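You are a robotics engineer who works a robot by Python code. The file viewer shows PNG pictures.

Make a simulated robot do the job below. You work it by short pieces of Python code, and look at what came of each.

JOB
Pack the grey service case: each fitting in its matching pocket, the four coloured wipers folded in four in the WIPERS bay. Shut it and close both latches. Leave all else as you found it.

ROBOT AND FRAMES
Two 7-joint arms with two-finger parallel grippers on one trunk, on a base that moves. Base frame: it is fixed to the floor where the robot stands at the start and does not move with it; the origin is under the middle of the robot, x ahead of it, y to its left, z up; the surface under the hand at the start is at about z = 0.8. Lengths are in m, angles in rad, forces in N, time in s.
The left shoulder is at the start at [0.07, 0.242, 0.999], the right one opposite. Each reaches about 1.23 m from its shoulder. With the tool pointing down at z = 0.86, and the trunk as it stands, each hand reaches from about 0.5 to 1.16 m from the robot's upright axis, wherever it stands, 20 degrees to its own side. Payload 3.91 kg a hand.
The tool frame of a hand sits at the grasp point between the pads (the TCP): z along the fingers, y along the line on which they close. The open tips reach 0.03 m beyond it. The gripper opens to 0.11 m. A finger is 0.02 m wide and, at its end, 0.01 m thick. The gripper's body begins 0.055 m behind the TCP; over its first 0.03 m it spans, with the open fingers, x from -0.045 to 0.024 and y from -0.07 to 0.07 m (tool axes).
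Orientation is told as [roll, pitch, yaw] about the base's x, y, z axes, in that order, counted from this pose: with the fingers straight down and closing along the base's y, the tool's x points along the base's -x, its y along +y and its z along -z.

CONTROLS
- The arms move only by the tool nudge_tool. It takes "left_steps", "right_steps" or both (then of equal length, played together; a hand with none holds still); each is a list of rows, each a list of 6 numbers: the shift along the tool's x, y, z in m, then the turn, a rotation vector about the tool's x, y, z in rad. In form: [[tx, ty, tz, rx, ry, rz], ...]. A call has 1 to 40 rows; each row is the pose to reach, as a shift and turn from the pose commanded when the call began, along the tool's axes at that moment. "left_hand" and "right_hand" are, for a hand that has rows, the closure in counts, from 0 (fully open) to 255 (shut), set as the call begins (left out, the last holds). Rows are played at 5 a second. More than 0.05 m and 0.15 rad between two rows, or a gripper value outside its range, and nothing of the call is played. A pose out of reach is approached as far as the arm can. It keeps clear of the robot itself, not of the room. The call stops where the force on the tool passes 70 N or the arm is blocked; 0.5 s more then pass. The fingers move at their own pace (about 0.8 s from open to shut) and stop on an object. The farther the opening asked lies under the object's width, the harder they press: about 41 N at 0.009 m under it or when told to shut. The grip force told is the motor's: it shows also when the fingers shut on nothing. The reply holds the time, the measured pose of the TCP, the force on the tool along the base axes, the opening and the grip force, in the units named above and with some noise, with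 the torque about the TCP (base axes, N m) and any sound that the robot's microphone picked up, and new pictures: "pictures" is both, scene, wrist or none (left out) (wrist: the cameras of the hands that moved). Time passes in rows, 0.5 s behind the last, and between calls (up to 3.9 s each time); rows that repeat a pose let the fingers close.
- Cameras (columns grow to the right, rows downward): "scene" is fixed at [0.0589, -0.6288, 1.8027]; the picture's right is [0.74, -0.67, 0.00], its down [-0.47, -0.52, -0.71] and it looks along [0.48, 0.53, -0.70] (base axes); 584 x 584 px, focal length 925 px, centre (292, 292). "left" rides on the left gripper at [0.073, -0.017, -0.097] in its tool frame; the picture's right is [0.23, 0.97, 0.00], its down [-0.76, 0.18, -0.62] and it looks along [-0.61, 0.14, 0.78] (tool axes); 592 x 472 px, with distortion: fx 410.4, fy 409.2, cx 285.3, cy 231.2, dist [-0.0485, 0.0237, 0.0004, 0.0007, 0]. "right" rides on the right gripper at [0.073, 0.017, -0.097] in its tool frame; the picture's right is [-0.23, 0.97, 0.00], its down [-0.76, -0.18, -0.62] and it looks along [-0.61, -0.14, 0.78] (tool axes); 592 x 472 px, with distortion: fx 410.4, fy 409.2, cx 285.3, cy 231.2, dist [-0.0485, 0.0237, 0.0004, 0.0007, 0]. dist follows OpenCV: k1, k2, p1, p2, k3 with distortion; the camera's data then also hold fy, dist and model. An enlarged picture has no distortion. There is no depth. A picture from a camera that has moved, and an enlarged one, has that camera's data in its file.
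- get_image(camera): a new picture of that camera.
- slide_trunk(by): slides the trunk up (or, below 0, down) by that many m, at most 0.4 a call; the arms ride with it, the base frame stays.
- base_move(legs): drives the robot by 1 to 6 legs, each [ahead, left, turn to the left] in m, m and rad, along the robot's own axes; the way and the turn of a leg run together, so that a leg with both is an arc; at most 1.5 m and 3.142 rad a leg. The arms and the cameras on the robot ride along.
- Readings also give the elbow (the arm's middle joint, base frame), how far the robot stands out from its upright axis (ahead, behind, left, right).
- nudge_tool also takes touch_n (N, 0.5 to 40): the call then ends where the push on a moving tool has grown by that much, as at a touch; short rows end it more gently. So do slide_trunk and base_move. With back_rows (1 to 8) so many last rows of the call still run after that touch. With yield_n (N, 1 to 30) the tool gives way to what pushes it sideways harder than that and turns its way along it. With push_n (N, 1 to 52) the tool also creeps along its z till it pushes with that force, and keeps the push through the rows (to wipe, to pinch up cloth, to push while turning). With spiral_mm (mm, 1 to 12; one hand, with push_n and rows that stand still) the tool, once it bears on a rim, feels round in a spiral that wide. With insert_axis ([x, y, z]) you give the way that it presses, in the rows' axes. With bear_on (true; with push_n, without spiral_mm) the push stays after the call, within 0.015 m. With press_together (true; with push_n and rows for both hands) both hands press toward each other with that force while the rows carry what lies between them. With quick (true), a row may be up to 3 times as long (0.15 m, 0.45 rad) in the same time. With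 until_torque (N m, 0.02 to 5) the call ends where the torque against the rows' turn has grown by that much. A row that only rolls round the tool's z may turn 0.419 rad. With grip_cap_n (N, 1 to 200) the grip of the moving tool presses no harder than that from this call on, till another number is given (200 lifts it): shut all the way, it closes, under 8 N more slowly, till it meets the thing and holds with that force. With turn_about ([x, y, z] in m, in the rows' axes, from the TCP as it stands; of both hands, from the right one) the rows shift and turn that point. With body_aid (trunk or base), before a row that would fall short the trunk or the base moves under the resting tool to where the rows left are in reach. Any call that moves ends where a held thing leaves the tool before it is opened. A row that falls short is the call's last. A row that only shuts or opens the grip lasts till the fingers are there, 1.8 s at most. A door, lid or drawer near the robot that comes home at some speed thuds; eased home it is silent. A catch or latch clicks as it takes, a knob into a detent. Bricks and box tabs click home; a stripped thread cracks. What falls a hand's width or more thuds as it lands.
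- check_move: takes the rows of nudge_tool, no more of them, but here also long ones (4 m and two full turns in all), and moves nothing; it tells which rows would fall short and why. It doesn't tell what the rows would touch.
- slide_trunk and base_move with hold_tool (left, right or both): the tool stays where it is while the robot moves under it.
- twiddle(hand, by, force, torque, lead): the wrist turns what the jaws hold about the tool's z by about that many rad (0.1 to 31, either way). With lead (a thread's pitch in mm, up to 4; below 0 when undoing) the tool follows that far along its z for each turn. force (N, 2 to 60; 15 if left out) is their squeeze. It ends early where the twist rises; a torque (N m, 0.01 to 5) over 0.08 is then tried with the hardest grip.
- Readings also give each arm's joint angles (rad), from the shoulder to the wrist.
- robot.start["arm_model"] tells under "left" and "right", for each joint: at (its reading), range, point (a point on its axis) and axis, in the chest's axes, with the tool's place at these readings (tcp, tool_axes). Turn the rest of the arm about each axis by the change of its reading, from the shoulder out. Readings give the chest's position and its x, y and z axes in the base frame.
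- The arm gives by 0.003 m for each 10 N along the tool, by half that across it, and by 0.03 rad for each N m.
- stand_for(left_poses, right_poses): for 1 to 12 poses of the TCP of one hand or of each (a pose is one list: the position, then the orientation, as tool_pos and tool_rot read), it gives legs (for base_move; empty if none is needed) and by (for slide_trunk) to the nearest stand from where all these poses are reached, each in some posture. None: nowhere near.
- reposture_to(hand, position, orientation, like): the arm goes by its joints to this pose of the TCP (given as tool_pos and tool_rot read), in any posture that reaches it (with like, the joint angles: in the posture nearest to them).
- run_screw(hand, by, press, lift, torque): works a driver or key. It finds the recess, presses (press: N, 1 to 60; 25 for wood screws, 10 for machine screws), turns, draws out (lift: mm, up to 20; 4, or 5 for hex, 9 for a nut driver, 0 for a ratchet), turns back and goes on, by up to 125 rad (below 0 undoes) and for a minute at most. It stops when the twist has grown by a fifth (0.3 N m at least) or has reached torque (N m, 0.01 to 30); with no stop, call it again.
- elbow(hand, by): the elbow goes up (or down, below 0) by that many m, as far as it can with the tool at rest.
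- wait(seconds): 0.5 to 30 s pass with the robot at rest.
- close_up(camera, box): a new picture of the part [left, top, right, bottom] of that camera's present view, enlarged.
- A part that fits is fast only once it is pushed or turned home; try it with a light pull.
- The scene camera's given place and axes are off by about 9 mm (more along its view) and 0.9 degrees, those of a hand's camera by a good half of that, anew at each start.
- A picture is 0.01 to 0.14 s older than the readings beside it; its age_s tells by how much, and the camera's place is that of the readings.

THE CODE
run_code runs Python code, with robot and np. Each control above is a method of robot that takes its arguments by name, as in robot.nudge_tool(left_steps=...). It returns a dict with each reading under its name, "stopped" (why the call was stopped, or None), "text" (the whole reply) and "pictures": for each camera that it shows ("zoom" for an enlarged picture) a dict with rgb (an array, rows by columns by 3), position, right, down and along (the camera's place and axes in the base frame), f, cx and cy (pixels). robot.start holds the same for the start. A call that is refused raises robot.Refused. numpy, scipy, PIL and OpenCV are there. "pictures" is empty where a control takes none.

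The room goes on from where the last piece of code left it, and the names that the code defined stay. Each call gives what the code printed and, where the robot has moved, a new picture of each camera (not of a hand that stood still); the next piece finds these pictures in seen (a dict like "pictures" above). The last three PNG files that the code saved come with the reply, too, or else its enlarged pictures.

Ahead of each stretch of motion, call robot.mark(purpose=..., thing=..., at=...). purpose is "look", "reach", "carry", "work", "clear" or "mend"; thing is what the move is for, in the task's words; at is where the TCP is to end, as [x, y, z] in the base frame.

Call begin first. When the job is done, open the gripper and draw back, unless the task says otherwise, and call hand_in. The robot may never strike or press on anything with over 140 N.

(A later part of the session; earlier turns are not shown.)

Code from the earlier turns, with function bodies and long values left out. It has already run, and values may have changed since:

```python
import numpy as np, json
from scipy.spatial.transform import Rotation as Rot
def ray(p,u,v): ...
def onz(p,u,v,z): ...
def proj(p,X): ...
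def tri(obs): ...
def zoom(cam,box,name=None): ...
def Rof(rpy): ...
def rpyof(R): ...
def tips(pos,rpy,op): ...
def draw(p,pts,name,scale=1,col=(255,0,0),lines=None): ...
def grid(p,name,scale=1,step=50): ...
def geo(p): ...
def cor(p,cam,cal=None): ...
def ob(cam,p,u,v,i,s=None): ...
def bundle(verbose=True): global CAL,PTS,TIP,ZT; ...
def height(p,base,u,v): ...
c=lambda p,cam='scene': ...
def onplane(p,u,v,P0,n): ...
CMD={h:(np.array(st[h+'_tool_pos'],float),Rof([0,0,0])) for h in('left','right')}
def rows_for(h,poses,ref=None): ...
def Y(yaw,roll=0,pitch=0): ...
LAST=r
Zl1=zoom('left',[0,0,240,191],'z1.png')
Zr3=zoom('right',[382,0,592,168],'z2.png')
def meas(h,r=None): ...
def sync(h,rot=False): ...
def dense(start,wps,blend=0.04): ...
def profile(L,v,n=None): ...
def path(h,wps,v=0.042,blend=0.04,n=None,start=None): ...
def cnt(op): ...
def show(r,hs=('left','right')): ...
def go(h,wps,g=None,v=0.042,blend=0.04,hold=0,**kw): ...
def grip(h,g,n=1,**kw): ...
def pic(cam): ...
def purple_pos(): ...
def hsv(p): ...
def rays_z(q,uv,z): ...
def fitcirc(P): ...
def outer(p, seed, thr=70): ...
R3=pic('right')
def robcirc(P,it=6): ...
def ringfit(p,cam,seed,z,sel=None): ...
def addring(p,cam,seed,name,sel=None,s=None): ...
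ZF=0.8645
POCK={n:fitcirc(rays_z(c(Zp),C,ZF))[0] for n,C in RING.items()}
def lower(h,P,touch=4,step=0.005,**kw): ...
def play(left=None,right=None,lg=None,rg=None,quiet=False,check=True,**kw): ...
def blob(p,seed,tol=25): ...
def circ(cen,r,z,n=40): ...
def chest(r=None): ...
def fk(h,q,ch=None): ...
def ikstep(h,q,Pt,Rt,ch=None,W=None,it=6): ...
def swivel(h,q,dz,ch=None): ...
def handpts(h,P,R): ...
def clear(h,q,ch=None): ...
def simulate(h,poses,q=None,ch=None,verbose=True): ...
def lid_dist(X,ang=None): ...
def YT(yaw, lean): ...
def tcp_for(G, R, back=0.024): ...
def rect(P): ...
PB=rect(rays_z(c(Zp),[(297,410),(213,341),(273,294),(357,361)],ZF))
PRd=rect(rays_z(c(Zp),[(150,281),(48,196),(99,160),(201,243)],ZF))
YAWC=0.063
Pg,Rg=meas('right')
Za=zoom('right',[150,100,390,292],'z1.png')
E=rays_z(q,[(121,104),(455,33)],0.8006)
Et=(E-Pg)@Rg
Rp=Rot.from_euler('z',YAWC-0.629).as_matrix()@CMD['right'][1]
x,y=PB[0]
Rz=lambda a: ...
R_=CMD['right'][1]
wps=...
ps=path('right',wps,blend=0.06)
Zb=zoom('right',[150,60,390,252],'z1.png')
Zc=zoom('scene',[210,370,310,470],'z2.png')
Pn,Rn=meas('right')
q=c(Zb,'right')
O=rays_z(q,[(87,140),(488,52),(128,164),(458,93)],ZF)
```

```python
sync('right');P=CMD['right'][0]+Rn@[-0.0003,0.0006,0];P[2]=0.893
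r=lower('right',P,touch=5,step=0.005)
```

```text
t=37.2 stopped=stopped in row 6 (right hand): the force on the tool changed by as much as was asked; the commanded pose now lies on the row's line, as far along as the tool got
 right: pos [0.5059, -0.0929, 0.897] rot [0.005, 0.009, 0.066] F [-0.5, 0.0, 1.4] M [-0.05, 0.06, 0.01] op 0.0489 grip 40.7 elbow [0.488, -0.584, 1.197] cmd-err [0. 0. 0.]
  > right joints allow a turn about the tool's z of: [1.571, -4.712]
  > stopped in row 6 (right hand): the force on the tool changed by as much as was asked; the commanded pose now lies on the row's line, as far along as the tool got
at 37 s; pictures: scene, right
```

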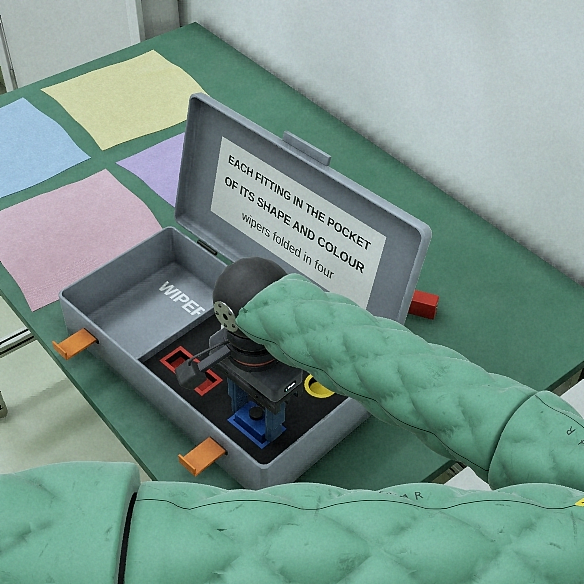

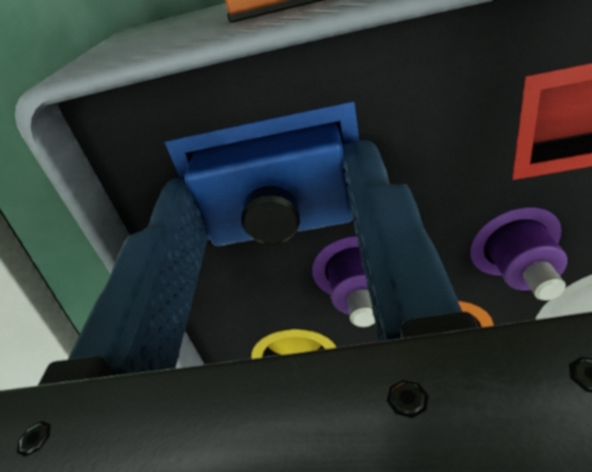

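```python
P=CMD['right'][0].copy();R_=CMD['right'][1]
rc=np.array([0.848,-0.046]);yr=2.034
def grasp_pose(xy,yaw,lean,zlow,zc=None):
    # lowest finger corner at zlow; the finger's centre line passes the thing's axis at height zc
    R=YT(yaw,lean);ztip=zlow+0.01*abs(np.sin(lean));zc=zc or ztip+0.005
    G=np.array([xy[0],xy[1],zc]);s=(zc-ztip)/np.cos(lean)
    return G+R[:,2]*(s-0.03),R
for ln in(-0.3,-0.35,-0.4):
    Pr,Rr=grasp_pose(rc,yr,ln,0.8006+0.0135)
    wps=[([P[0],P[1],0.96],R_),([0.60,-0.285,0.965],YT(0.7,ln*.3)),([0.85,-0.26,0.95],YT(1.6,ln)),(Pr+[0.012,-0.02,0.06],Rr),(Pr+[0,0,0.035],Rr)]
    ps=path('right',wps,blend=0.06);qq=simulate('right',ps);simulate('right',[(Pr,Rr)],qq)
    Pp,Rp=grasp_pose(PRd[0],YAWC+np.pi/2,ln,0.8515+0.0135)
    w2=[(Pr+[0.003,-0.005,0.045],Rr),([0.86,-0.26,0.94],YT(1.9,ln)),([0.62,-0.27,0.965],YT(1.75,ln)),(Pp+[0,-0.04,0.075],Rp),(Pp+[0,0,0.025],Rp)]
    simulate('right',path('right',w2,blend=0.06,start=(Pr,Rr)),qq)
```

```text
min clear forearm 0.021 (row 21) hand 0.054 (row 17) elbow [ 0.5582 -0.4708  1.1802] q [ 1.4422  0.5049 -1.727   1.421   1.7756 -1.2124 -1.1835]
min clear forearm 0.023 (row 0) hand 0.073 (row 0) elbow [ 0.5582 -0.4648  1.1624] q [ 1.4073  0.4926 -1.7392  1.3934  1.759  -1.1819 -1.2015]
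min clear forearm 0.023 (row 0) hand 0.041 (row 13) elbow [ 0.5306 -0.524   1.1892] q [ 1.4589  0.6155 -1.7927  2.2877  1.2887 -1.1175  0.0755]
min clear forearm 0.028 (row 21) hand 0.056 (row 17) elbow [ 0.5558 -0.4744  1.1751] q [ 1.4303  0.5123 -1.713   1.4094  1.8188 -1.2044 -1.2178]
min clear forearm 0.031 (row 0) hand 0.075 (row 0) elbow [ 0.5557 -0.4683  1.1574] q [ 1.3953  0.4998 -1.7247  1.3813  1.8034 -1.1749 -1.238 ]
min clear forearm 0.031 (row 0) hand 0.040 (row 13) elbow [ 0.5231 -0.5348  1.1846] q [ 1.4466  0.6391 -1.7878  2.2937  1.2808 -1.0711  0.0586]
min clear forearm 0.036 (row 21) hand 0.059 (row 17) elbow [ 0.5534 -0.4776  1.1699] q [ 1.4178  0.519  -1.699   1.3971  1.8626 -1.1982 -1.2525]
min clear forearm 0.039 (row 0) hand 0.078 (row 0) elbow [ 0.5532 -0.4714  1.1521] q [ 1.3829  0.5062 -1.7101  1.3684  1.8483 -1.1698 -1.2749]
min clear forearm 0.039 (row 0) hand 0.040 (row 13) elbow [ 0.5155 -0.5452  1.1797] q [ 1.4333  0.6622 -1.7827  2.2987  1.2744 -1.0243  0.0404]
at 37 s; pictures: none, as the robot has not moved
```

```python
robot.mark(purpose='clear',thing='blue fitting',at=[P[0],P[1],0.95])
r=grip('right',cnt(0.058),quiet=True)
ln=-0.35;Pr,Rr=grasp_pose(rc,yr,ln,0.8006+0.0135)
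wps=[([P[0],P[1],0.96],R_),([0.60,-0.285,0.965],YT(0.7,ln*.3)),([0.85,-0.26,0.95],YT(1.6,ln)),(Pr+[0.012,-0.02,0.06],Rr),(Pr+[0,0,0.035],Rr)]
robot.mark(purpose='reach',thing='red fitting',at=list(map(float,Pr)))
r=go('right',wps,blend=0.06);print(clear('right',r['right_joint angles']))
R7=pic('right');Za=zoom('right',[170,40,400,260],'z1.png')
```

```text
t=42.8 stopped=None
 right: pos [0.851, -0.0531, 0.8813] rot [0.002, -0.346, 2.033] F [0.3, 0.5, 0.0] M [-0.06, 0.06, -0.04] op 0.0578 grip 0.1 elbow [0.551, -0.483, 1.179] cmd-err [-0.0008  0.0005  0.0006]
  > right joints allow a turn about the tool's z of: [4.538, -1.745]
(np.float64(0.02328104381715393), np.float64(0.05707895722134485))
at 43 s; pictures: scene, right, z1.png
```

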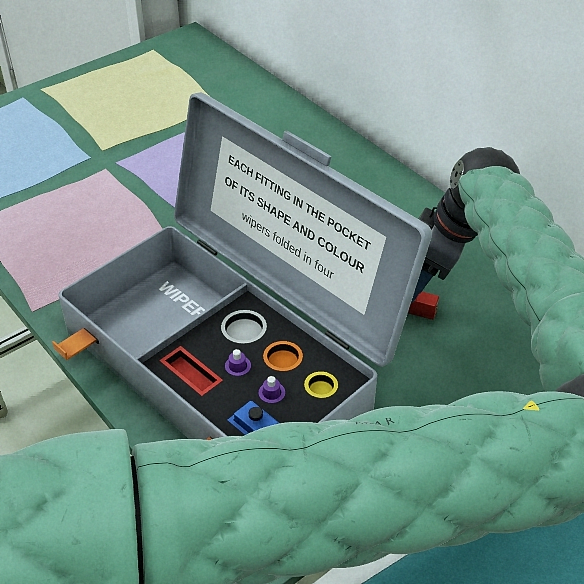

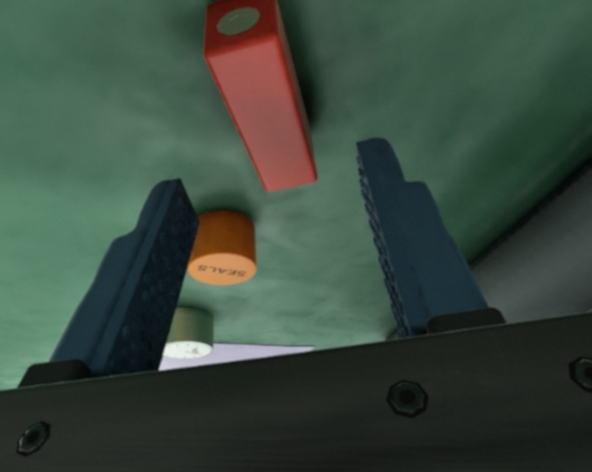

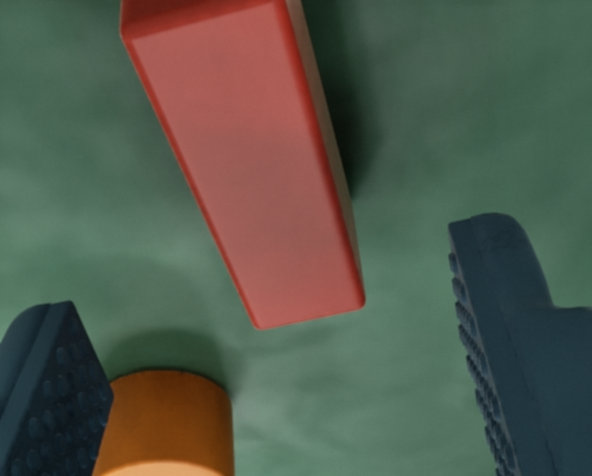

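```python
q=c(R7,'right')
for z in(0.8255,0.827,0.828): print(z,rect(rays_z(q,[(204,57),(266,192),(317.5,181),(277,34)],z)))
for z in(0.8255,0.827,0.828): print(z,rect(rays_z(c(Zr3,'right'),[(258,224),(416,113),(397,68),(233,183)],z)))
Zo=zoom('right',[150,190,330,370],'z1.png')
print(tri([(q,222,269),(c(Zl1,'left'),195,190)]),tri([(q,185,350),(c(Zl1,'left'),461,274)]))
```

```text
0.8255 (array([ 0.8458, -0.0426]), np.float64(0.07358571655025921), np.float64(0.024228354521438445), np.float64(2.0536143948767016), np.float64(-2.630838931026409))
0.827 (array([ 0.8461, -0.044 ]), np.float64(0.07264543199319241), np.float64(0.023918762542618873), np.float64(2.0536143948767016), np.float64(-2.6308389310264073))
0.828 (array([ 0.8464, -0.0449]), np.float64(0.07201857562181456), np.float64(0.02371236789007253), np.float64(2.0536143948767025), np.float64(-2.630838931026408))
0.8255 (array([ 0.8488, -0.045 ]), np.float64(0.07186982594874966), np.float64(0.023285805597006097), np.float64(2.044071900174867), np.float64(-2.652873512627542))
0.827 (array([ 0.8483, -0.0456]), np.float64(0.0716625028081365), np.float64(0.023218632951402078), np.float64(2.0440719001748664), np.float64(-2.652873512627542))
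0.828 (array([ 0.848 , -0.0461]), np.float64(0.07152428738106106), np.float64(0.023173851187666093), np.float64(2.044071900174867), np.float64(-2.6528735126275427))
(array([0.8507, 0.0645, 0.8303]), [0.0006037243235368037, 0.0006037243235369484]) (array([0.8649, 0.215 , 0.8329]), [0.0006352388823195213, 0.0006352388823198039])
at 43 s; pictures: z1.png
```

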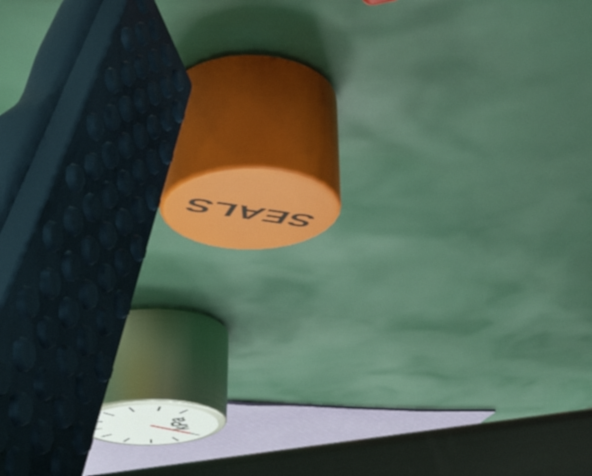

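```python
sync('right',rot=True);yr=2.048
Pr,Rr=grasp_pose([0.8472,-0.0453],yr,ln,0.8006+0.014)
r=go('right',[(Pr,Rr)],v=0.03)
r=grip('right',255)
Pg,Rg=meas('right');Za=zoom('right',[150,50,400,290],'z1.png')
```

```text
t=43.8 stopped=None
 right: pos [0.8514, -0.0529, 0.8454] rot [0.0, -0.356, 2.051] F [0.2, 0.4, 0.0] M [-0.06, 0.05, -0.05] op 0.0578 grip 0.0 elbow [0.55, -0.477, 1.156] cmd-err [ 0.0003 -0.0001 -0.0008]
  > right joints allow a turn about the tool's z of: [4.538, -1.745]
t=44.7 stopped=None
 right: pos [0.8509, -0.0534, 0.8455] rot [-0.004, -0.358, 2.052] F [0.1, 0.3, 0.1] M [-0.09, 0.07, -0.04] op 0.023 grip 40.8 elbow [0.551, -0.477, 1.161] cmd-err [-0.0002 -0.0006 -0.0007]
  > left_mean force: [-0.1, -0.16, -0.12]
  > right_mean force: [0.27, 0.58, 0.32]
  > right joints allow a turn about the tool's z of: [4.538, -1.745]
at 45 s; pictures: scene, right, z1.png
```

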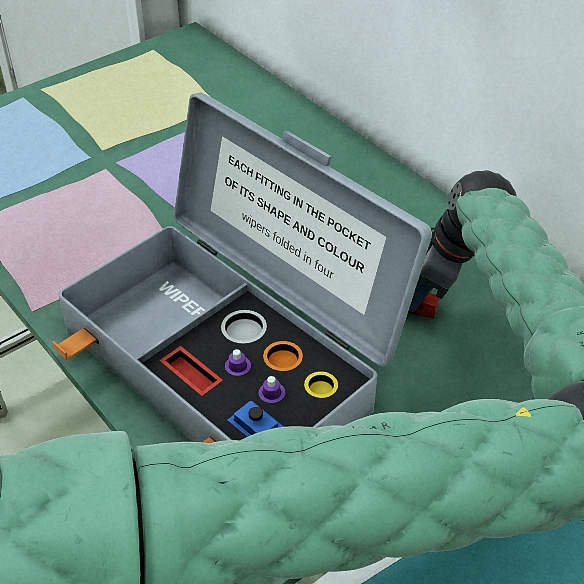

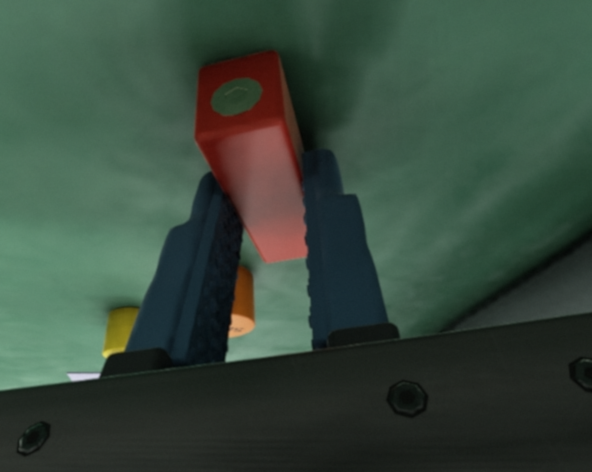

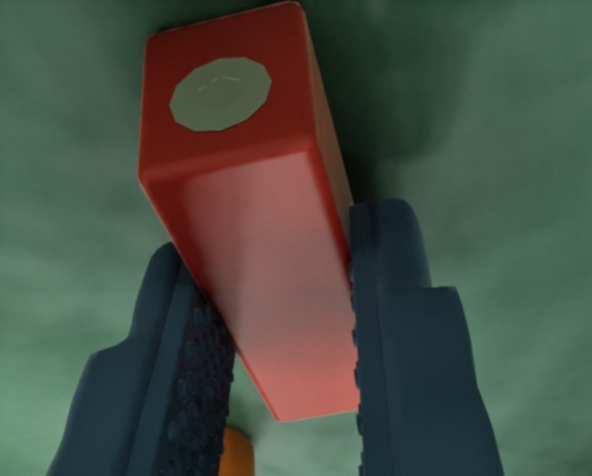

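```python
q=c(Za,'right')
E=rays_z(q,[(146,36),(301,0)],0.8006);print(E,np.linalg.norm(E[1]-E[0]));Et=(E-Pg)@Rg
print('top',rays_z(q,[(138,176),(278,423)],0.828))
Rg_=Rg.copy();yaw_g=rpyof(Rg)[2]
axis=np.array([np.cos(yaw_g),np.sin(yaw_g),0]);cen=E.mean(0)+axis*0.0356;print(cen);offR=Rg.T@(cen-Pg);print(offR)
sync('right',rot=True);R_=CMD['right'][1];dy=YAWC+np.pi/2-yaw_g;Rp=Rz(dy)@R_
Pp=np.array([PRd[0][0],PRd[0][1],0.8515])-Rp@offR;print(Pp)
robot.mark(purpose='carry',thing='red fitting',at=list(map(float,Pp)))
wps=[(Pg+[0.003,-0.005,0.05],R_),([0.86,-0.26,0.94],Rz(dy*.3)@R_),([0.62,-0.27,0.97],Rz(dy*.7)@R_),(Pp+[0,-0.01,0.08],Rp),(Pp+[0,0,0.024],Rp)]
ps=path('right',wps,blend=0.06);simulate('right',ps)
r=play(right=ps);Zb=zoom('right',[130,0,380,240],'z1.png');Zc=zoom('scene',[140,320,240,420],'z2.png')
```

```text
[[ 0.8749 -0.0726  0.8006]
 [ 0.8538 -0.0833  0.8006]] 0.02360900647798848
top [[ 0.8748 -0.0714  0.828 ]
 [ 0.8406 -0.0054  0.828 ]]
[ 0.8479 -0.0464  0.8006]
[ 0.0086 -0.0004  0.0447]
[0.4975 0.0241 0.8964]
min clear forearm 0.032 (row 0) hand 0.037 (row 13) elbow [ 0.524  -0.5353  1.1829] q [ 1.4458  0.6417 -1.7891  2.3     1.2698 -1.0637  0.0658]
t=49.4 stopped=None
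 right: pos [0.4972, 0.0253, 0.9196] rot [-0.002, -0.353, 1.634] F [0.3, 0.7, -0.6] M [-0.09, 0.07, -0.04] op 0.023 grip 40.4 elbow [0.521, -0.535, 1.179] cmd-err [-0.0003  0.0012 -0.0008]
  > right joints allow a turn about the tool's z of: [3.316, -3.491]
at 49 s; pictures: scene, right, z1.png, z2.png
```

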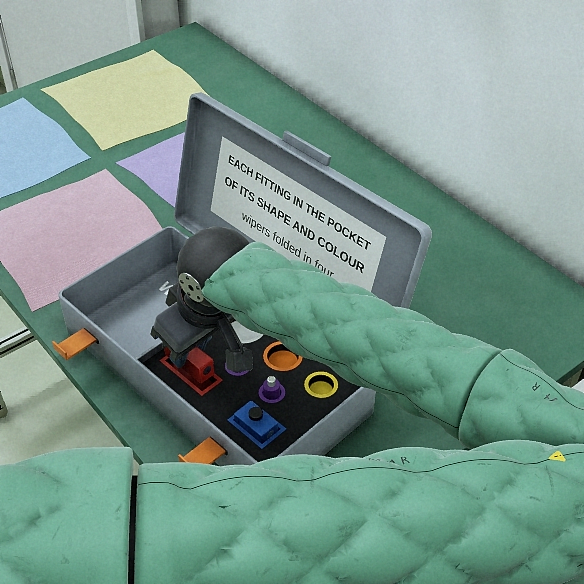

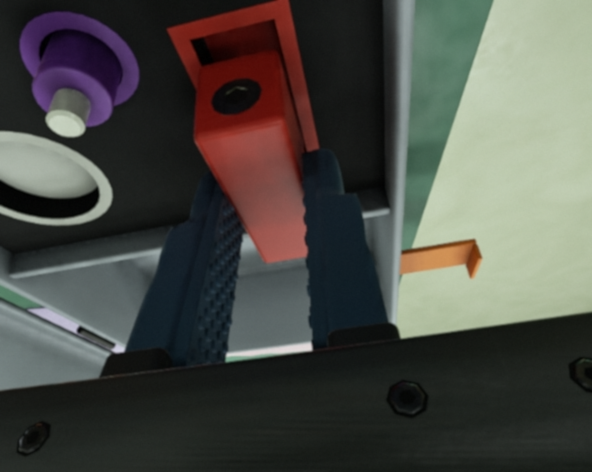

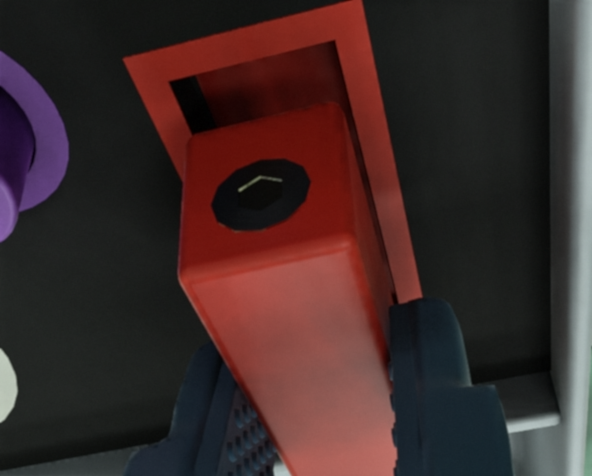

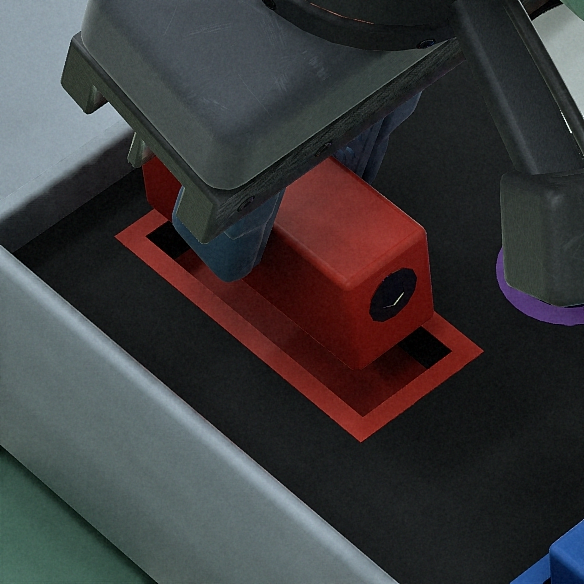

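```python
Pn,Rn=meas('right');q=c(Zb,'right');ax=np.array([-np.sin(YAWC),np.cos(YAWC),0]);bx=np.array([np.cos(YAWC),np.sin(YAWC),0])
O=rays_z(q,[(169,81),(335,40),(123,59),(361,-1),(422,298),(397,300)],ZF)
En=Pn+Et@Rn.T
f=lambda X:np.c_[(X-[*PRd[0],0])@bx,(X-[*PRd[0],0])@ax,X[:,2]]
print(f(O));print(f(En));print(rpyof(Rn))
print('scene',f(rays_z(c(Zc),[(365,369),(434,316)],En[0,2])),f(rays_z(c(Zc),[(362,416),(450,350)],ZF)))
```

```text
[[ 0.0137 -0.0375  0.8645]
 [-0.0125 -0.0374  0.8645]
 [ 0.0189 -0.0425  0.8645]
 [-0.0175 -0.0422  0.8645]
 [-0.0171  0.021   0.8645]
 [-0.012   0.0201  0.8645]]
[[ 0.0115 -0.0347  0.8748]
 [-0.0121 -0.0344  0.8749]]
[-0.002 -0.353  1.634]
scene [[-0.0092 -0.0343  0.8748]
 [ 0.0116 -0.0338  0.8748]] [[-0.0134 -0.037   0.8645]
 [ 0.0129 -0.0369  0.8645]]
at 49 s; pictures: none, as the robot has not moved
```

```python
sync('right');P=CMD['right'][0]-0.0016*ax+0.0006*bx;P[2]=0.892
r=lower('right',P,touch=5,step=0.005)
```

```text
t=51.3 stopped=stopped in row 6 (right hand): the force on the tool changed by as much as was asked; the commanded pose now lies on the row's line, as far along as the tool got
 right: pos [0.4991, 0.024, 0.8963] rot [-0.004, -0.353, 1.634] F [1.5, 4.0, 1.2] M [-0.01, 0.07, -0.04] op 0.023 grip 41.4 elbow [0.518, -0.536, 1.164] cmd-err [0. 0. 0.]
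  > right joints allow a turn about the tool's z of: [3.491, -3.491]
  > stopped in row 6 (right hand): the force on the tool changed by as much as was asked; the commanded pose now lies on the row's line, as far along as the tool got
at 51 s; pictures: scene, right
```

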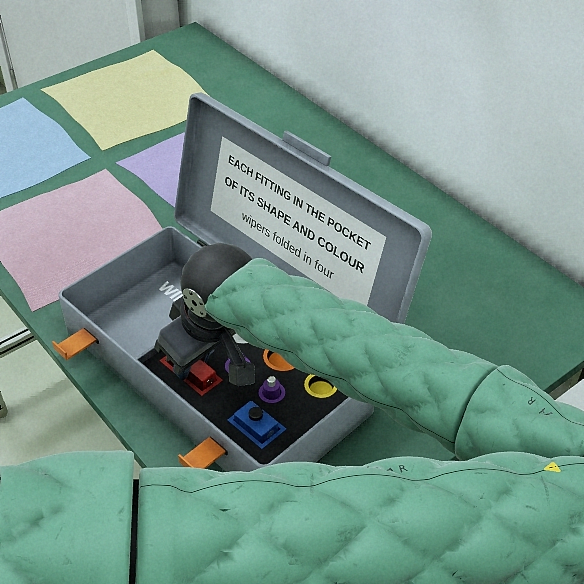

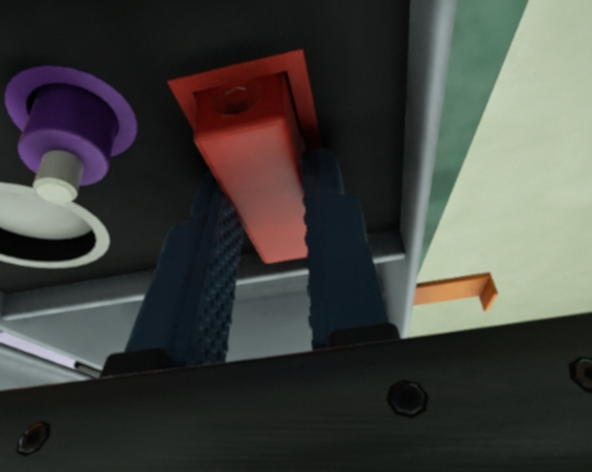

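```python
q=c(Zl1,'left');print('yellow',onz(q,309,300,0.84),onz(q,309,300,0.835),onz(q,325,254,0.8006))
FIT=dict(white=[0.865,0.215],yellow=[0.899,0.128],orange=[0.8507,0.0645])
sync('left');CMD['left']=(CMD['left'][0],meas('left')[1])
def trip(n,start,yw,ln,yp,zlow=0.014):
    Pr,Rr=grasp_pose(FIT[n],yw,ln,0.8006+zlow);Pp,Rp=grasp_pose(POCK[n],yp,ln,0.8515+zlow)
    return Pr,Rr,Pp,Rp
for dz in(0,0.1,0.2):
    print('dz',dz);qq=swivel('left',LAST['left_joint angles'],dz);start=CMD['left'];print(fk('left',qq)[2][3],qq)
    for n,yw,ln,yp in(('white',0.4,0.35,0.95),('yellow',0.4,0.35,0.95),('orange',0.4,0.35,0.95)):
        Pr,Rr,Pp,Rp=trip(n,start,yw,ln,yp)
        if n=='white': w=[([0.85,0.28,1.15],Rr),(Pr+[0.01,0.005,0.1],Rr),(Pr,Rr)]
        else: w=[(start[0]+[-0.01,0,0.08],start[1]),([0.62,Pr[1]*.5,1.2],YT(.7,ln)),([0.86,Pr[1],1.2],Rr),(Pr+[0.005,0,0.1],Rr),(Pr,Rr)]
        print(n);qq=simulate('left',path('left',w,blend=0.08,start=start),qq)
        w=[(Pr+[0.005,0,0.1],Rr),([0.86,Pr[1],1.21],Rr),([0.61,Pp[1],1.21],Rp),(Pp,Rp)]
        qq=simulate('left',path('left',w,blend=0.08,start=(Pr,Rr)),qq);start=(Pp,Rp)
```

```text
yellow [0.8977 0.129  0.84  ] [0.9002 0.1275 0.835 ] [0.8848 0.1269 0.8006]
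dz 0
[0.3497 0.6815 1.4092] [ 2.124  1.004 -1.773  1.92   1.932 -1.717  0.913]
white
min clear forearm 0.043 (row 14) hand 0.087 (row 10) elbow [0.5478 0.5029 1.2122] q [ 1.5262  0.5608 -1.9496  1.2445  1.9795 -1.3618  0.9786]
min clear forearm 0.017 (row 24) hand 0.000 (row 21) elbow [0.5244 0.5402 1.2944] q [ 1.7165  0.6364 -2.101   2.0334  1.7955 -0.9017  2.1658]
yellow
min clear forearm 0.006 (row 22) hand 0.000 (row 0) elbow [0.5824 0.4231 1.2031] q [ 1.5108  0.3999 -1.9424  1.0996  2.0187 -1.3741  0.9952]
min clear forearm 0.011 (row 0) hand 0.000 (row 22) elbow [0.5889 0.3942 1.3172] q [ 1.742   0.3385 -2.111   1.897   1.8781 -0.8115  2.2822]
orange
min clear forearm -0.005 (row 23) hand 0.000 (row 0) elbow [0.5865 0.4142 1.2178] q [ 1.5424  0.3815 -1.9811  1.2476  2.0285 -1.2964  1.1324]
min clear forearm 0.001 (row 0) hand 0.000 (row 20) elbow [0.5653 0.4573 1.3233] q [ 1.7647  0.4608 -2.1499  1.9719  1.8626 -0.8126  2.2251]
dz 0.1
[0.3123 0.6561 1.5063] [ 2.4588  0.917  -2.2128  1.92    2.0697 -1.5119  0.819 ]
white
min clear forearm 0.045 (row 14) hand 0.087 (row 10) elbow [0.5664 0.465  1.2843] q [ 1.6951  0.4708 -2.2888  1.2445  2.2543 -1.2029  0.878 ]
min clear forearm 0.017 (row 24) hand 0.000 (row 21) elbow [0.5424 0.4388 1.4356] q [ 2.0107  0.4081 -2.4919  2.0333  2.1604 -0.5632  1.9493]
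yellow
min clear forearm 0.020 (row 0) hand 0.000 (row 0) elbow [0.5945 0.3897 1.2649] q [ 1.6491  0.3248 -2.2501  1.0995  2.2943 -1.2395  0.9028]
min clear forearm 0.016 (row 25) hand 0.000 (row 22) elbow [0.5767 0.295  1.4402] q [ 1.9877  0.1382 -2.4203  1.8969  2.3122 -0.5193  2.0109]
orange
min clear forearm 0.020 (row 0) hand 0.000 (row 0) elbow [0.5973 0.375  1.2855] q [ 1.6889  0.2957 -2.2703  1.2476  2.2952 -1.1507  1.0285]
min clear forearm 0.016 (row 23) hand 0.000 (row 20) elbow [0.5645 0.357  1.4455] q [ 2.0086  0.2515 -2.4681  1.9719  2.2627 -0.5172  1.9708]
dz 0.2
[0.2795 0.5998 1.6008] [ 2.6882  0.7525 -2.56    1.92    2.2434 -1.3102  0.6839]
white
min clear forearm 0.049 (row 14) hand 0.087 (row 10) elbow [0.5786 0.4198 1.3315] q [ 1.7952  0.3687 -2.5328  1.2445  2.4972 -1.1003  0.7613]
min clear forearm 0.017 (row 24) hand 0.000 (row 21) elbow [0.5404 0.3511 1.4999] q [ 2.1283  0.2281 -2.6782  2.0333  2.6007 -0.404   1.5937]
yellow
min clear forearm 0.020 (row 0) hand 0.000 (row 0) elbow [0.6009 0.3509 1.3057] q [ 1.736   0.2398 -2.4799  1.0995  2.5318 -1.1538  0.7998]
min clear forearm 0.016 (row 25) hand 0.000 (row 22) elbow [0.5575 0.2263 1.4891] q [ 2.0904  0.0031 -2.5631  1.8969  2.7268 -0.4117  1.6797]
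orange
min clear forearm 0.020 (row 0) hand 0.000 (row 0) elbow [0.6013 0.3308 1.3304] q [ 1.7816  0.2017 -2.4853  1.2476  2.5329 -1.0572  0.9112]
min clear forearm 0.016 (row 23) hand 0.000 (row 20) elbow [0.5527 0.2851 1.4959] q [ 2.1076  0.1088 -2.6147  1.9718  2.6673 -0.3995  1.6426]
at 51 s; pictures: none, as the robot has not moved
```

```python
print('divider foot',rays_z(c(R3,'right'),[(556,0),(428,318)],ZF),'back foot',rays_z(c(R3,'right'),[(10,297),(420,318)],ZF))
for dzT in(0,0.12):
  ch=(chest()[0]+[0,0,dzT],chest()[1])
  for dz,ln in((0.12,0.2),(0.17,0.15),(0.17,0.2)):
    print('trunk',dzT,'dz',dz,'ln',ln);qq=swivel('left',LAST['left_joint angles'],dz,ch);start=(CMD['left'][0]+[0,0,dzT],CMD['left'][1])
    for n,yw,yp in(('white',0.063,0.063),('yellow',0.063,0.063),('orange',0.063,0.063)):
        Pr,Rr,Pp,Rp=trip(n,start,yw,ln,yp)
        if n=='white': w=[([0.87,0.25,1.17],Rr),(Pr+[0.01,0.005,0.1],Rr),(Pr,Rr)]
        else: w=[(start[0]+[-0.01,0,0.08],start[1]),([0.6,Pr[1]*.5,1.21],Rr),([0.87,Pr[1],1.21],Rr),(Pr+[0.005,0,0.1],Rr),(Pr,Rr)]
        qq=simulate('left',path('left',w,blend=0.08,start=start),qq,ch,False);a=clear('left',qq,ch)
        w=[(Pr+[0.005,0,0.1],Rr),([0.87,Pr[1],1.21],Rr),([0.6,Pp[1],1.21],Rp),(Pp,Rp)]
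        qq=simulate('left',path('left',w,blend=0.08,start=(Pr,Rr)),qq,ch,False);start=(Pp,Rp);print('  ',n,np.round(a,3),np.round(clear('left',qq,ch),3),np.round(qq,2))
```

```text
divider foot [[0.4855 0.0852 0.8645]
 [0.6481 0.0958 0.8645]] back foot [[ 0.6616 -0.1421  0.8645]
 [ 0.6487  0.0912  0.8645]]
trunk 0 dz 0.12 ln 0.2
   white [0.032 0.091] [0.022 0.015] [ 1.98  0.34 -2.42  2.    1.97 -0.83  1.32]
   yellow [0.037 0.12 ] [0.021 0.014] [ 1.96  0.08 -2.35  1.84  2.13 -0.81  1.35]
   orange [0.025 0.07 ] [0.021 0.014] [ 1.99  0.18 -2.4   1.92  2.09 -0.79  1.32]
trunk 0 dz 0.17 ln 0.15
   white [0.034 0.084] [0.032 0.019] [ 2.09  0.21 -2.56  2.03  2.07 -0.65  1.28]
   yellow [0.045 0.113] [0.032 0.019] [ 2.06 -0.03 -2.47  1.86  2.25 -0.67  1.3 ]
   orange [0.026 0.063] [0.032 0.019] [ 2.09  0.06 -2.53  1.95  2.2  -0.63  1.27]
trunk 0 dz 0.17 ln 0.2
   white [0.037 0.091] [0.022 0.015] [ 2.07  0.22 -2.55  2.    2.14 -0.69  1.21]
   yellow [0.046 0.12 ] [0.021 0.014] [ 2.04 -0.01 -2.45  1.84  2.3  -0.71  1.24]
   orange [0.032 0.07 ] [0.021 0.014] [ 2.07  0.08 -2.51  1.92  2.26 -0.67  1.21]
trunk 0.12 dz 0.12 ln 0.2
   white [0.041 0.091] [0.022 0.015] [ 1.8   0.28 -2.47  1.9   1.84 -0.73  1.36]
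   yellow [0.05 0.12] [0.021 0.014] [ 1.78  0.03 -2.41  1.74  2.   -0.74  1.39]
   orange [0.035 0.07 ] [0.021 0.014] [ 1.82  0.12 -2.47  1.82  1.96 -0.7   1.37]
trunk 0.12 dz 0.17 ln 0.15
   white [0.044 0.084] [0.032 0.019] [ 1.91  0.13 -2.63  1.92  1.93 -0.53  1.36]
   yellow [0.056 0.113] [0.032 0.019] [ 1.88 -0.09 -2.54  1.76  2.12 -0.58  1.36]
   orange [0.029 0.063] [0.032 0.019] [ 1.91 -0.01 -2.61  1.85  2.08 -0.52  1.34]
trunk 0.12 dz 0.17 ln 0.2
   white [0.048 0.091] [0.022 0.015] [ 1.89  0.16 -2.61  1.9   2.01 -0.58  1.27]
   yellow [0.057 0.12 ] [0.021 0.014] [ 1.86 -0.06 -2.52  1.74  2.18 -0.63  1.29]
   orange [0.035 0.07 ] [0.021 0.014] [ 1.89  0.02 -2.58  1.82  2.14 -0.58  1.26]
at 51 s; pictures: none, as the robot has not moved
```

```python
P,R_=CMD['right']
robot.mark(purpose='clear',thing='red fitting',at=[0.53,-0.37,1.03])
r=grip('right',cnt(0.036),quiet=True)
robot.mark(purpose='reach',thing='white gauge fitting (elbow up to clear the lid)',at=[0.869,0.215,0.85])
r=robot.elbow(hand='left',by=0.15);LAST=r;show(r,['left']);print(r['left_joint angles'])
sync('left',rot=True);ln=0.15
Pr,Rr=grasp_pose(FIT['white'],YAWC,ln,0.8006+0.016)
pl=path('left',[([0.875,0.25,1.2],Rr),(Pr+[0.006,0.003,0.13],Rr),(Pr+[0,0,0.05],Rr)],blend=0.08);simulate('left',pl)
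pr=path('right',[(P+[0,-0.008,0.085],R_),([0.53,-0.37,1.03],Y(0.6))],n=len(pl),blend=0.05);simulate('right',pr)
print(len(pl),np.max(np.linalg.norm(np.diff([p for p,_ in pr],axis=0),axis=1)))
r=play(left=pl,right=pr,lg=cnt(0.075));print(clear('left',r['left_joint angles']),r['left_joint angles'])
L2=pic('left');Za=zoom('left',[190,50,420,234],'z1.png')
```

```text
t=54.1 stopped=None
 left: pos [0.6879, 0.314, 1.3006] rot [-0.002, 0.003, 0.0] F [0.4, 0.0, 0.1] M [0.0, 0.05, 0.01] op 0.11 grip 0.0 elbow [0.293, 0.629, 1.555] cmd-err [-0.0001  0.0005 -0.0002]
[2.588, 0.841, -2.403, 1.918, 2.152, -1.41, 0.754]
min clear forearm 0.060 (row 14) hand 0.061 (row 11) elbow [0.5569 0.4556 1.3649] q [ 1.8655  0.4459 -2.4234  1.408   2.1513 -1.0569  0.6909]
min clear forearm 0.161 (row 0) hand 0.091 (row 0) elbow [ 0.2209 -0.762   1.2572] q [ 1.6741  1.3596 -1.7493  2.3377  1.5336 -1.499   0.3775]
15 0.0362533135982483
t=58.2 stopped=None
 left: pos [0.8678, 0.214, 0.9001] rot [0.005, 0.143, 0.063] F [0.1, -0.1, -0.4] M [0.02, 0.03, 0.01] op 0.075 grip 0.0 elbow [0.539, 0.508, 1.31] cmd-err [-0.0009 -0.0012  0.0023]
 right: pos [0.5285, -0.3703, 1.0319] rot [0.0, 0.002, 0.602] F [0.1, 0.6, 0.1] M [-0.09, 0.01, 0.0] op 0.0358 grip 0.1 elbow [0.214, -0.765, 1.256] cmd-err [-0.0015 -0.0003  0.0019]
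  > left joints allow a turn about the tool's z of: [3.84, -2.269]
  > right joints allow a turn about the tool's z of: [2.618, -3.316]
(np.float64(0.0486340599462846), np.float64(0.06018580922291266)) [1.745, 0.569, -2.155, 1.445, 1.906, -1.206, 0.798]
at 58 s; pictures: scene, right, left, z1.png
```

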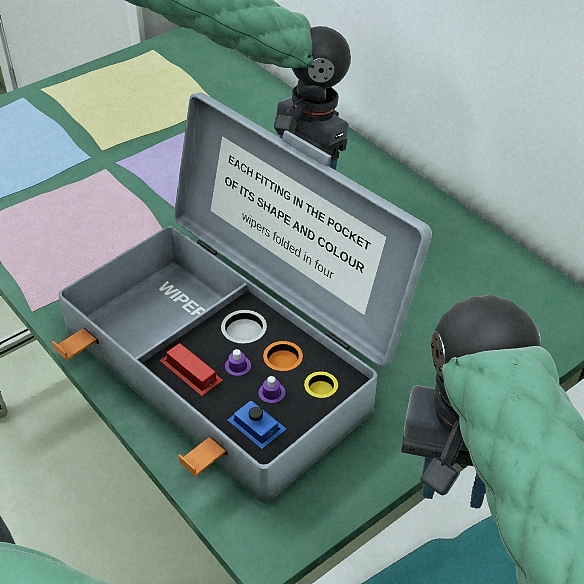

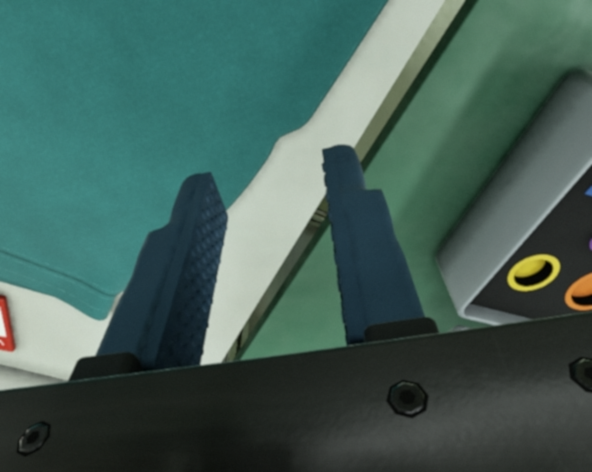

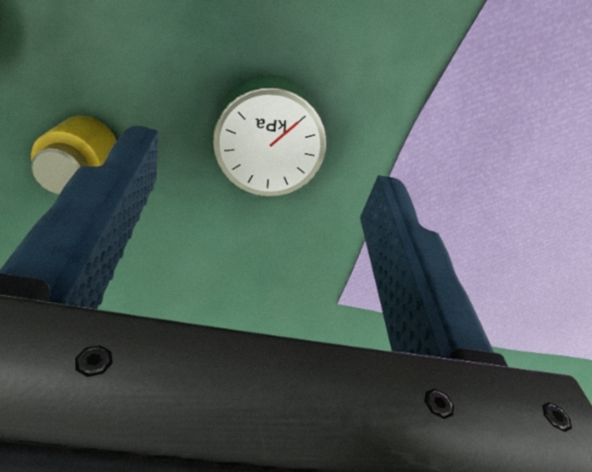

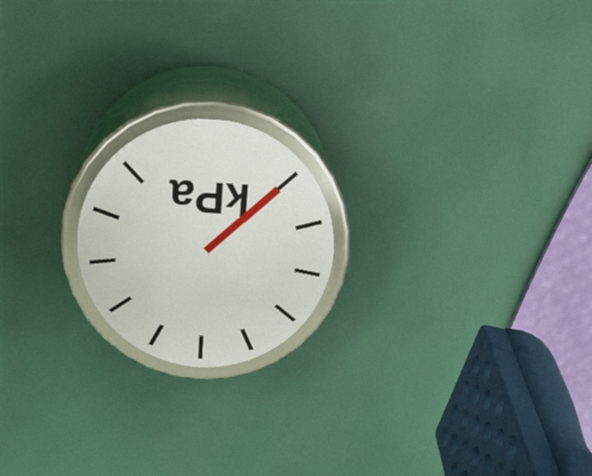

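```python
q=c(Za,'left');X,e=tri([(q,207,250),(c(Zl1,'left'),461,274.5),(c(R7,'right'),185,350)]);print(X,e)
rim=[(61,240),(349,240),(205,379),(205,101),(104,340),(307,339),(103,143),(307,143)]
for z in(0.830,0.832,0.834): print(z,fitcirc(rays_z(q,rim,z)))
print('bottom',onz(q,205,65,0.8006))
print('yellow cap',tri([(c(L2,'left'),57,170),(c(Zl1,'left'),309,300)]))
```

```text
[0.8649 0.2155 0.833 ] [0.0005646326671310058, 0.0006664381404861692, 0.0005783841722566198]
0.83 (array([0.8658, 0.2161]), np.float64(0.025062804454545836), np.float64(9.335136497458294e-05))
0.832 (array([0.8651, 0.2159]), np.float64(0.024778821768956284), np.float64(9.229361537683321e-05))
0.834 (array([0.8645, 0.2157]), np.float64(0.02449483908334207), np.float64(9.123586577910056e-05))
bottom [0.841  0.2093 0.8006]
yellow cap (array([0.9009, 0.127 , 0.8334]), [0.00011445792311554703, 0.0001144579231151985])
at 58 s; pictures: none, as the robot has not moved
```

```python
sync('left',rot=True)
Pr,Rr=grasp_pose([0.8655,0.216],YAWC,ln,0.8006+0.016)
robot.mark(purpose='reach',thing='white gauge fitting',at=list(map(float,Pr)))
r=go('left',[(Pr,Rr)],v=0.03)
r=grip('left',255)
Pg,Rg=meas('left');Za=zoom('left',[160,110,400,301],'z1.png')
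sync('left',rot=True);R_=CMD['left'][1]
offW=Rg.T@(np.array([0.8655,0.216,0.8006])-Pg);offW[1]=0
Pp=np.array([*POCK['white'],0.8515])-R_@offW
wps=[(Pg+[0,0.005,0.06],R_),([0.84,0.385,0.95],R_),([0.60,0.385,0.97],R_),([0.57,0.2,0.97],R_),(Pp+[-0.01,0.01,0.07],R_),(Pp+[0,0,0.024],R_)]
ps=path('left',wps,blend=0.07);simulate('left',ps);print(Pp,len(ps))
```

```text
t=60.0 stopped=None
 left: pos [0.8685, 0.2166, 0.8468] rot [0.0, 0.152, 0.061] F [-0.5, -0.2, -0.3] M [0.03, -0.06, 0.0] op 0.075 grip 0.0 elbow [0.546, 0.499, 1.28] cmd-err [-0.0007  0.0004 -0.001 ]
  > left joints allow a turn about the tool's z of: [3.665, -2.269]
t=61.2 stopped=None
 left: pos [0.8691, 0.2167, 0.8471] rot [-0.002, 0.159, 0.063] F [0.6, -0.8, 0.8] M [0.09, -0.03, -0.02] op 0.0482 grip 41.1 elbow [0.547, 0.499, 1.278] cmd-err [-0.0001  0.0005 -0.0007]
  > left_mean force: [-0.02, -0.5, 0.11]
  > right_mean force: [0.31, 0.35, 0.54]
  > left joints allow a turn about the tool's z of: [3.665, -2.269]
min clear forearm 0.028 (row 0) hand 0.025 (row 20) elbow [0.5476 0.4813 1.3459] q [ 1.8151  0.5201 -2.1402  2.0398  1.7465 -1.0904  1.4385]
[0.6034 0.0462 0.898 ] 21
at 61 s; pictures: scene, left, z1.png
```

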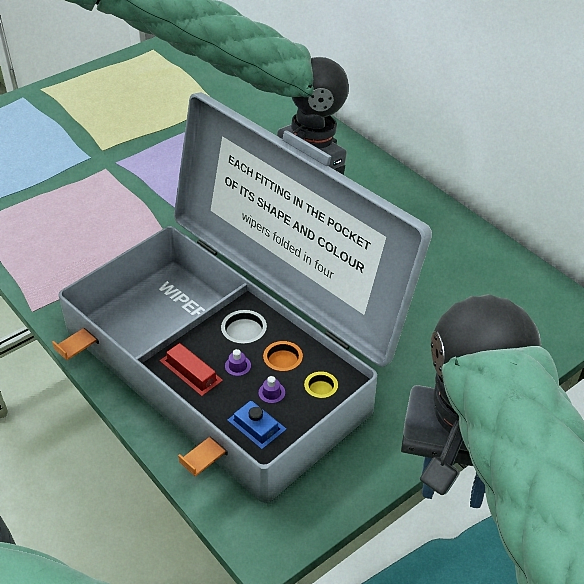

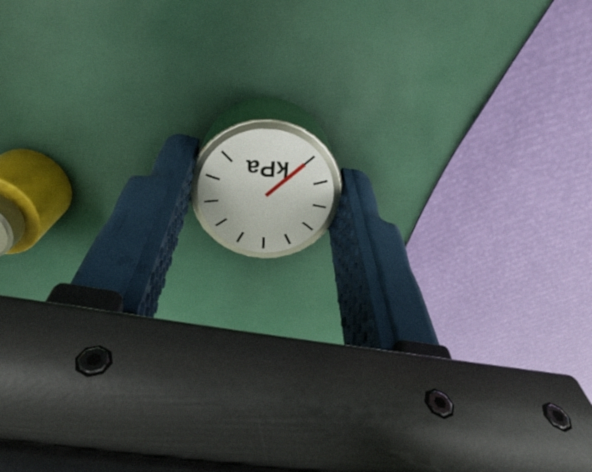

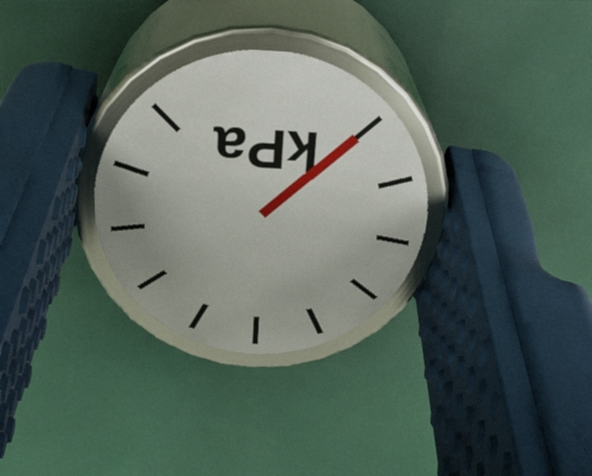

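```python
q=c(Za,'left');dial=onz(q,262,214,0.833);print(dial);dial_t=Rg.T@(dial-Pg)
robot.mark(purpose='carry',thing='white gauge fitting',at=list(map(float,Pp)))
r=play(left=ps);print(clear('left',r['left_joint angles']))
L3=pic('left');Zb=zoom('left',[140,40,420,300],'z1.png');Zc=zoom('scene',[195,265,295,365],'z2.png')
```

```text
[0.8651 0.2166 0.833 ]
t=65.9 stopped=None
 left: pos [0.6032, 0.0459, 0.9212] rot [-0.002, 0.157, 0.063] F [-0.1, -0.4, -0.9] M [0.05, -0.01, 0.0] op 0.0482 grip 41.0 elbow [0.54, 0.506, 1.304] cmd-err [-0.0002 -0.0003 -0.0008]
  > left joints allow a turn about the tool's z of: [4.363, -1.571]
(np.float64(0.046609301370675635), np.float64(0.033029603479717014))
at 66 s; pictures: scene, left, z1.png, z2.png
```

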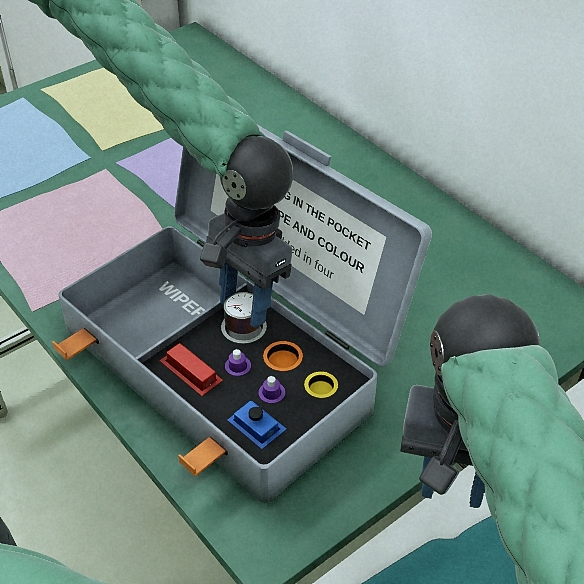

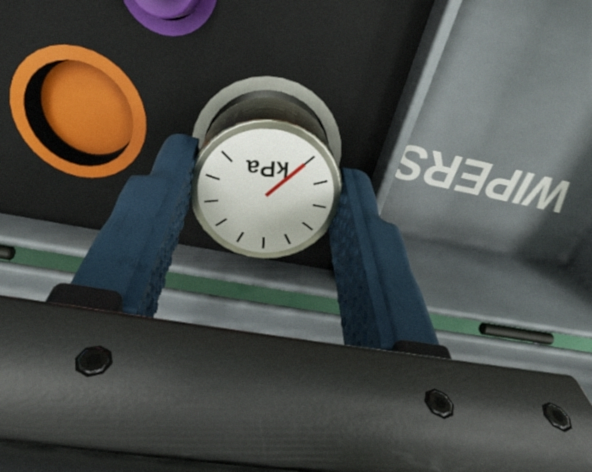

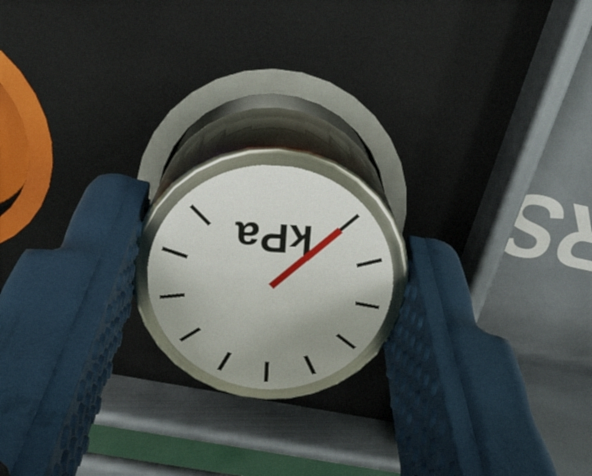

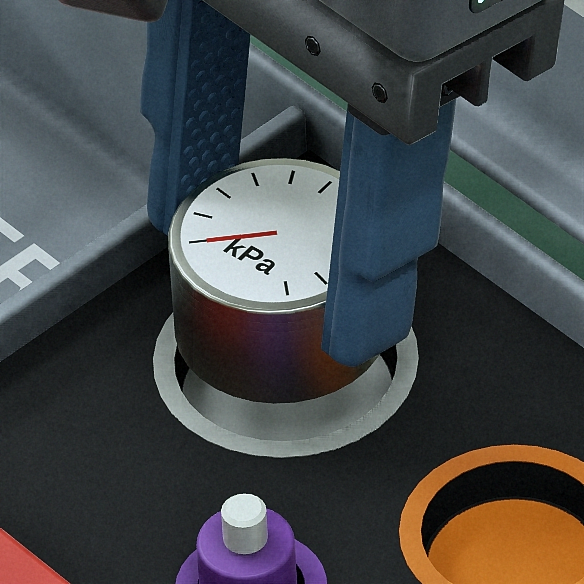

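```python
Pn,Rn=meas('left');q=c(Zb,'left')
print(ringfit(L3,'left',(18,95),ZF),POCK['orange'])
print(fitcirc(rays_z(q,[(137,177),(160,124),(210,81),(272,69),(330,82),(380,123),(406,200)],ZF)),POCK['white'])
print(tri([(q,271,286),(c(Zc),277,232.5)]),Pn+Rn@dial_t)
```

```text
(array([ 0.6045, -0.0299]), np.float64(0.02609410353907866), np.float64(6.055485423767324e-05)) [ 0.6043 -0.0299]
(array([0.5999, 0.0458]), np.float64(0.030988236785348466), np.float64(8.511293535645843e-05)) [0.5998 0.0458]
(array([0.5992, 0.0457, 0.9071]), [1.782391837768517e-05, 1.7823918377800347e-05]) [0.5992 0.0458 0.9071]
at 66 s; pictures: none, as the robot has not moved
```

```python
sync('left');P=CMD['left'][0]+[0.0005,0,0];P[2]=0.894
r=lower('left',P,touch=5,step=0.005)
```

```text
t=67.8 stopped=stopped in row 6 (left hand): the force on the tool changed by as much as was asked; the commanded pose now lies on the row's line, as far along as the tool got
 left: pos [0.604, 0.0454, 0.8981] rot [-0.002, 0.157, 0.063] F [0.4, -0.2, -0.7] M [0.0, 0.02, 0.01] op 0.0482 grip 41.1 elbow [0.543, 0.503, 1.289] cmd-err [0. 0. 0.]
  > left joints allow a turn about the tool's z of: [4.363, -1.745]
  > stopped in row 6 (left hand): the force on the tool changed by as much as was asked; the commanded pose now lies on the row's line, as far along as the tool got
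at 68 s; pictures: scene, left
```

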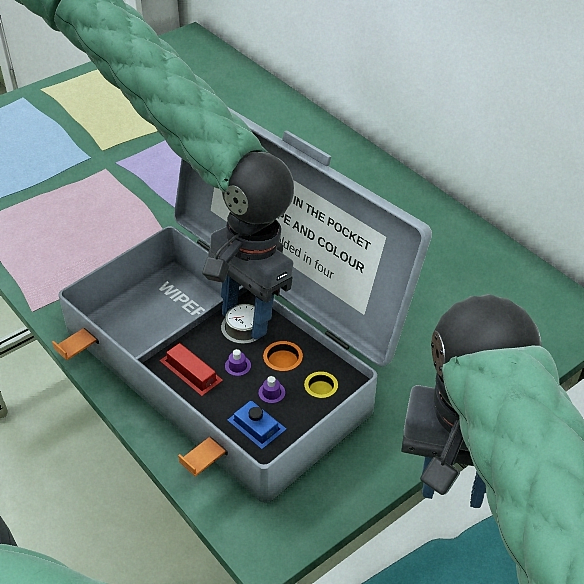

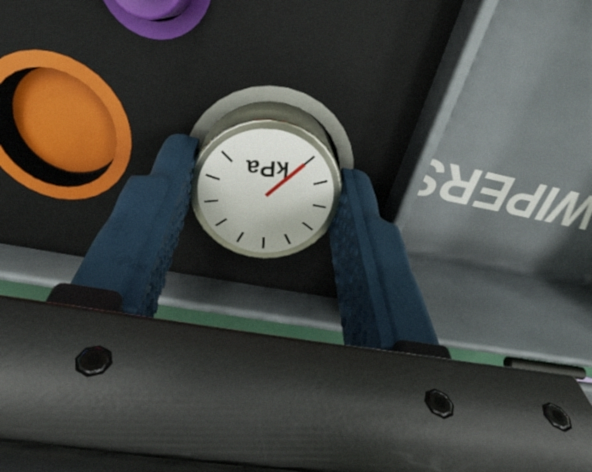

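```python
P,R_=CMD['left']
robot.mark(purpose='clear',thing='white gauge fitting',at=[0.58,0.06,1.1])
r=grip('left',cnt(0.058),quiet=True)
FIT['yellow']=[0.9009,0.127]
Pr,Rr=grasp_pose(FIT['yellow'],YAWC,ln,0.8006+0.014)
wps=[(P+[-0.002,0,0.05],R_),([0.585,0.075,1.2],Rr),([0.90,0.127,1.2],Rr),(Pr+[0,0,0.11],Rr)]
ps=path('left',wps,blend=0.1);qq=simulate('left',ps)
print('natural at grasp',clear('left',ikstep('left',qq,Pr,Rr)))
robot.mark(purpose='reach',thing='yellow fitting',at=list(map(float,Pr)))
```

```text
min clear forearm 0.034 (row 0) hand 0.021 (row 0) elbow [0.571  0.4471 1.2791] q [ 1.6585  0.4578 -1.9321  1.2943  1.8584 -1.3827  0.8327]
natural at grasp (np.float64(0.0015871782022349318), np.float64(0.11444178653149378))
at 68 s; pictures: scene, left
```

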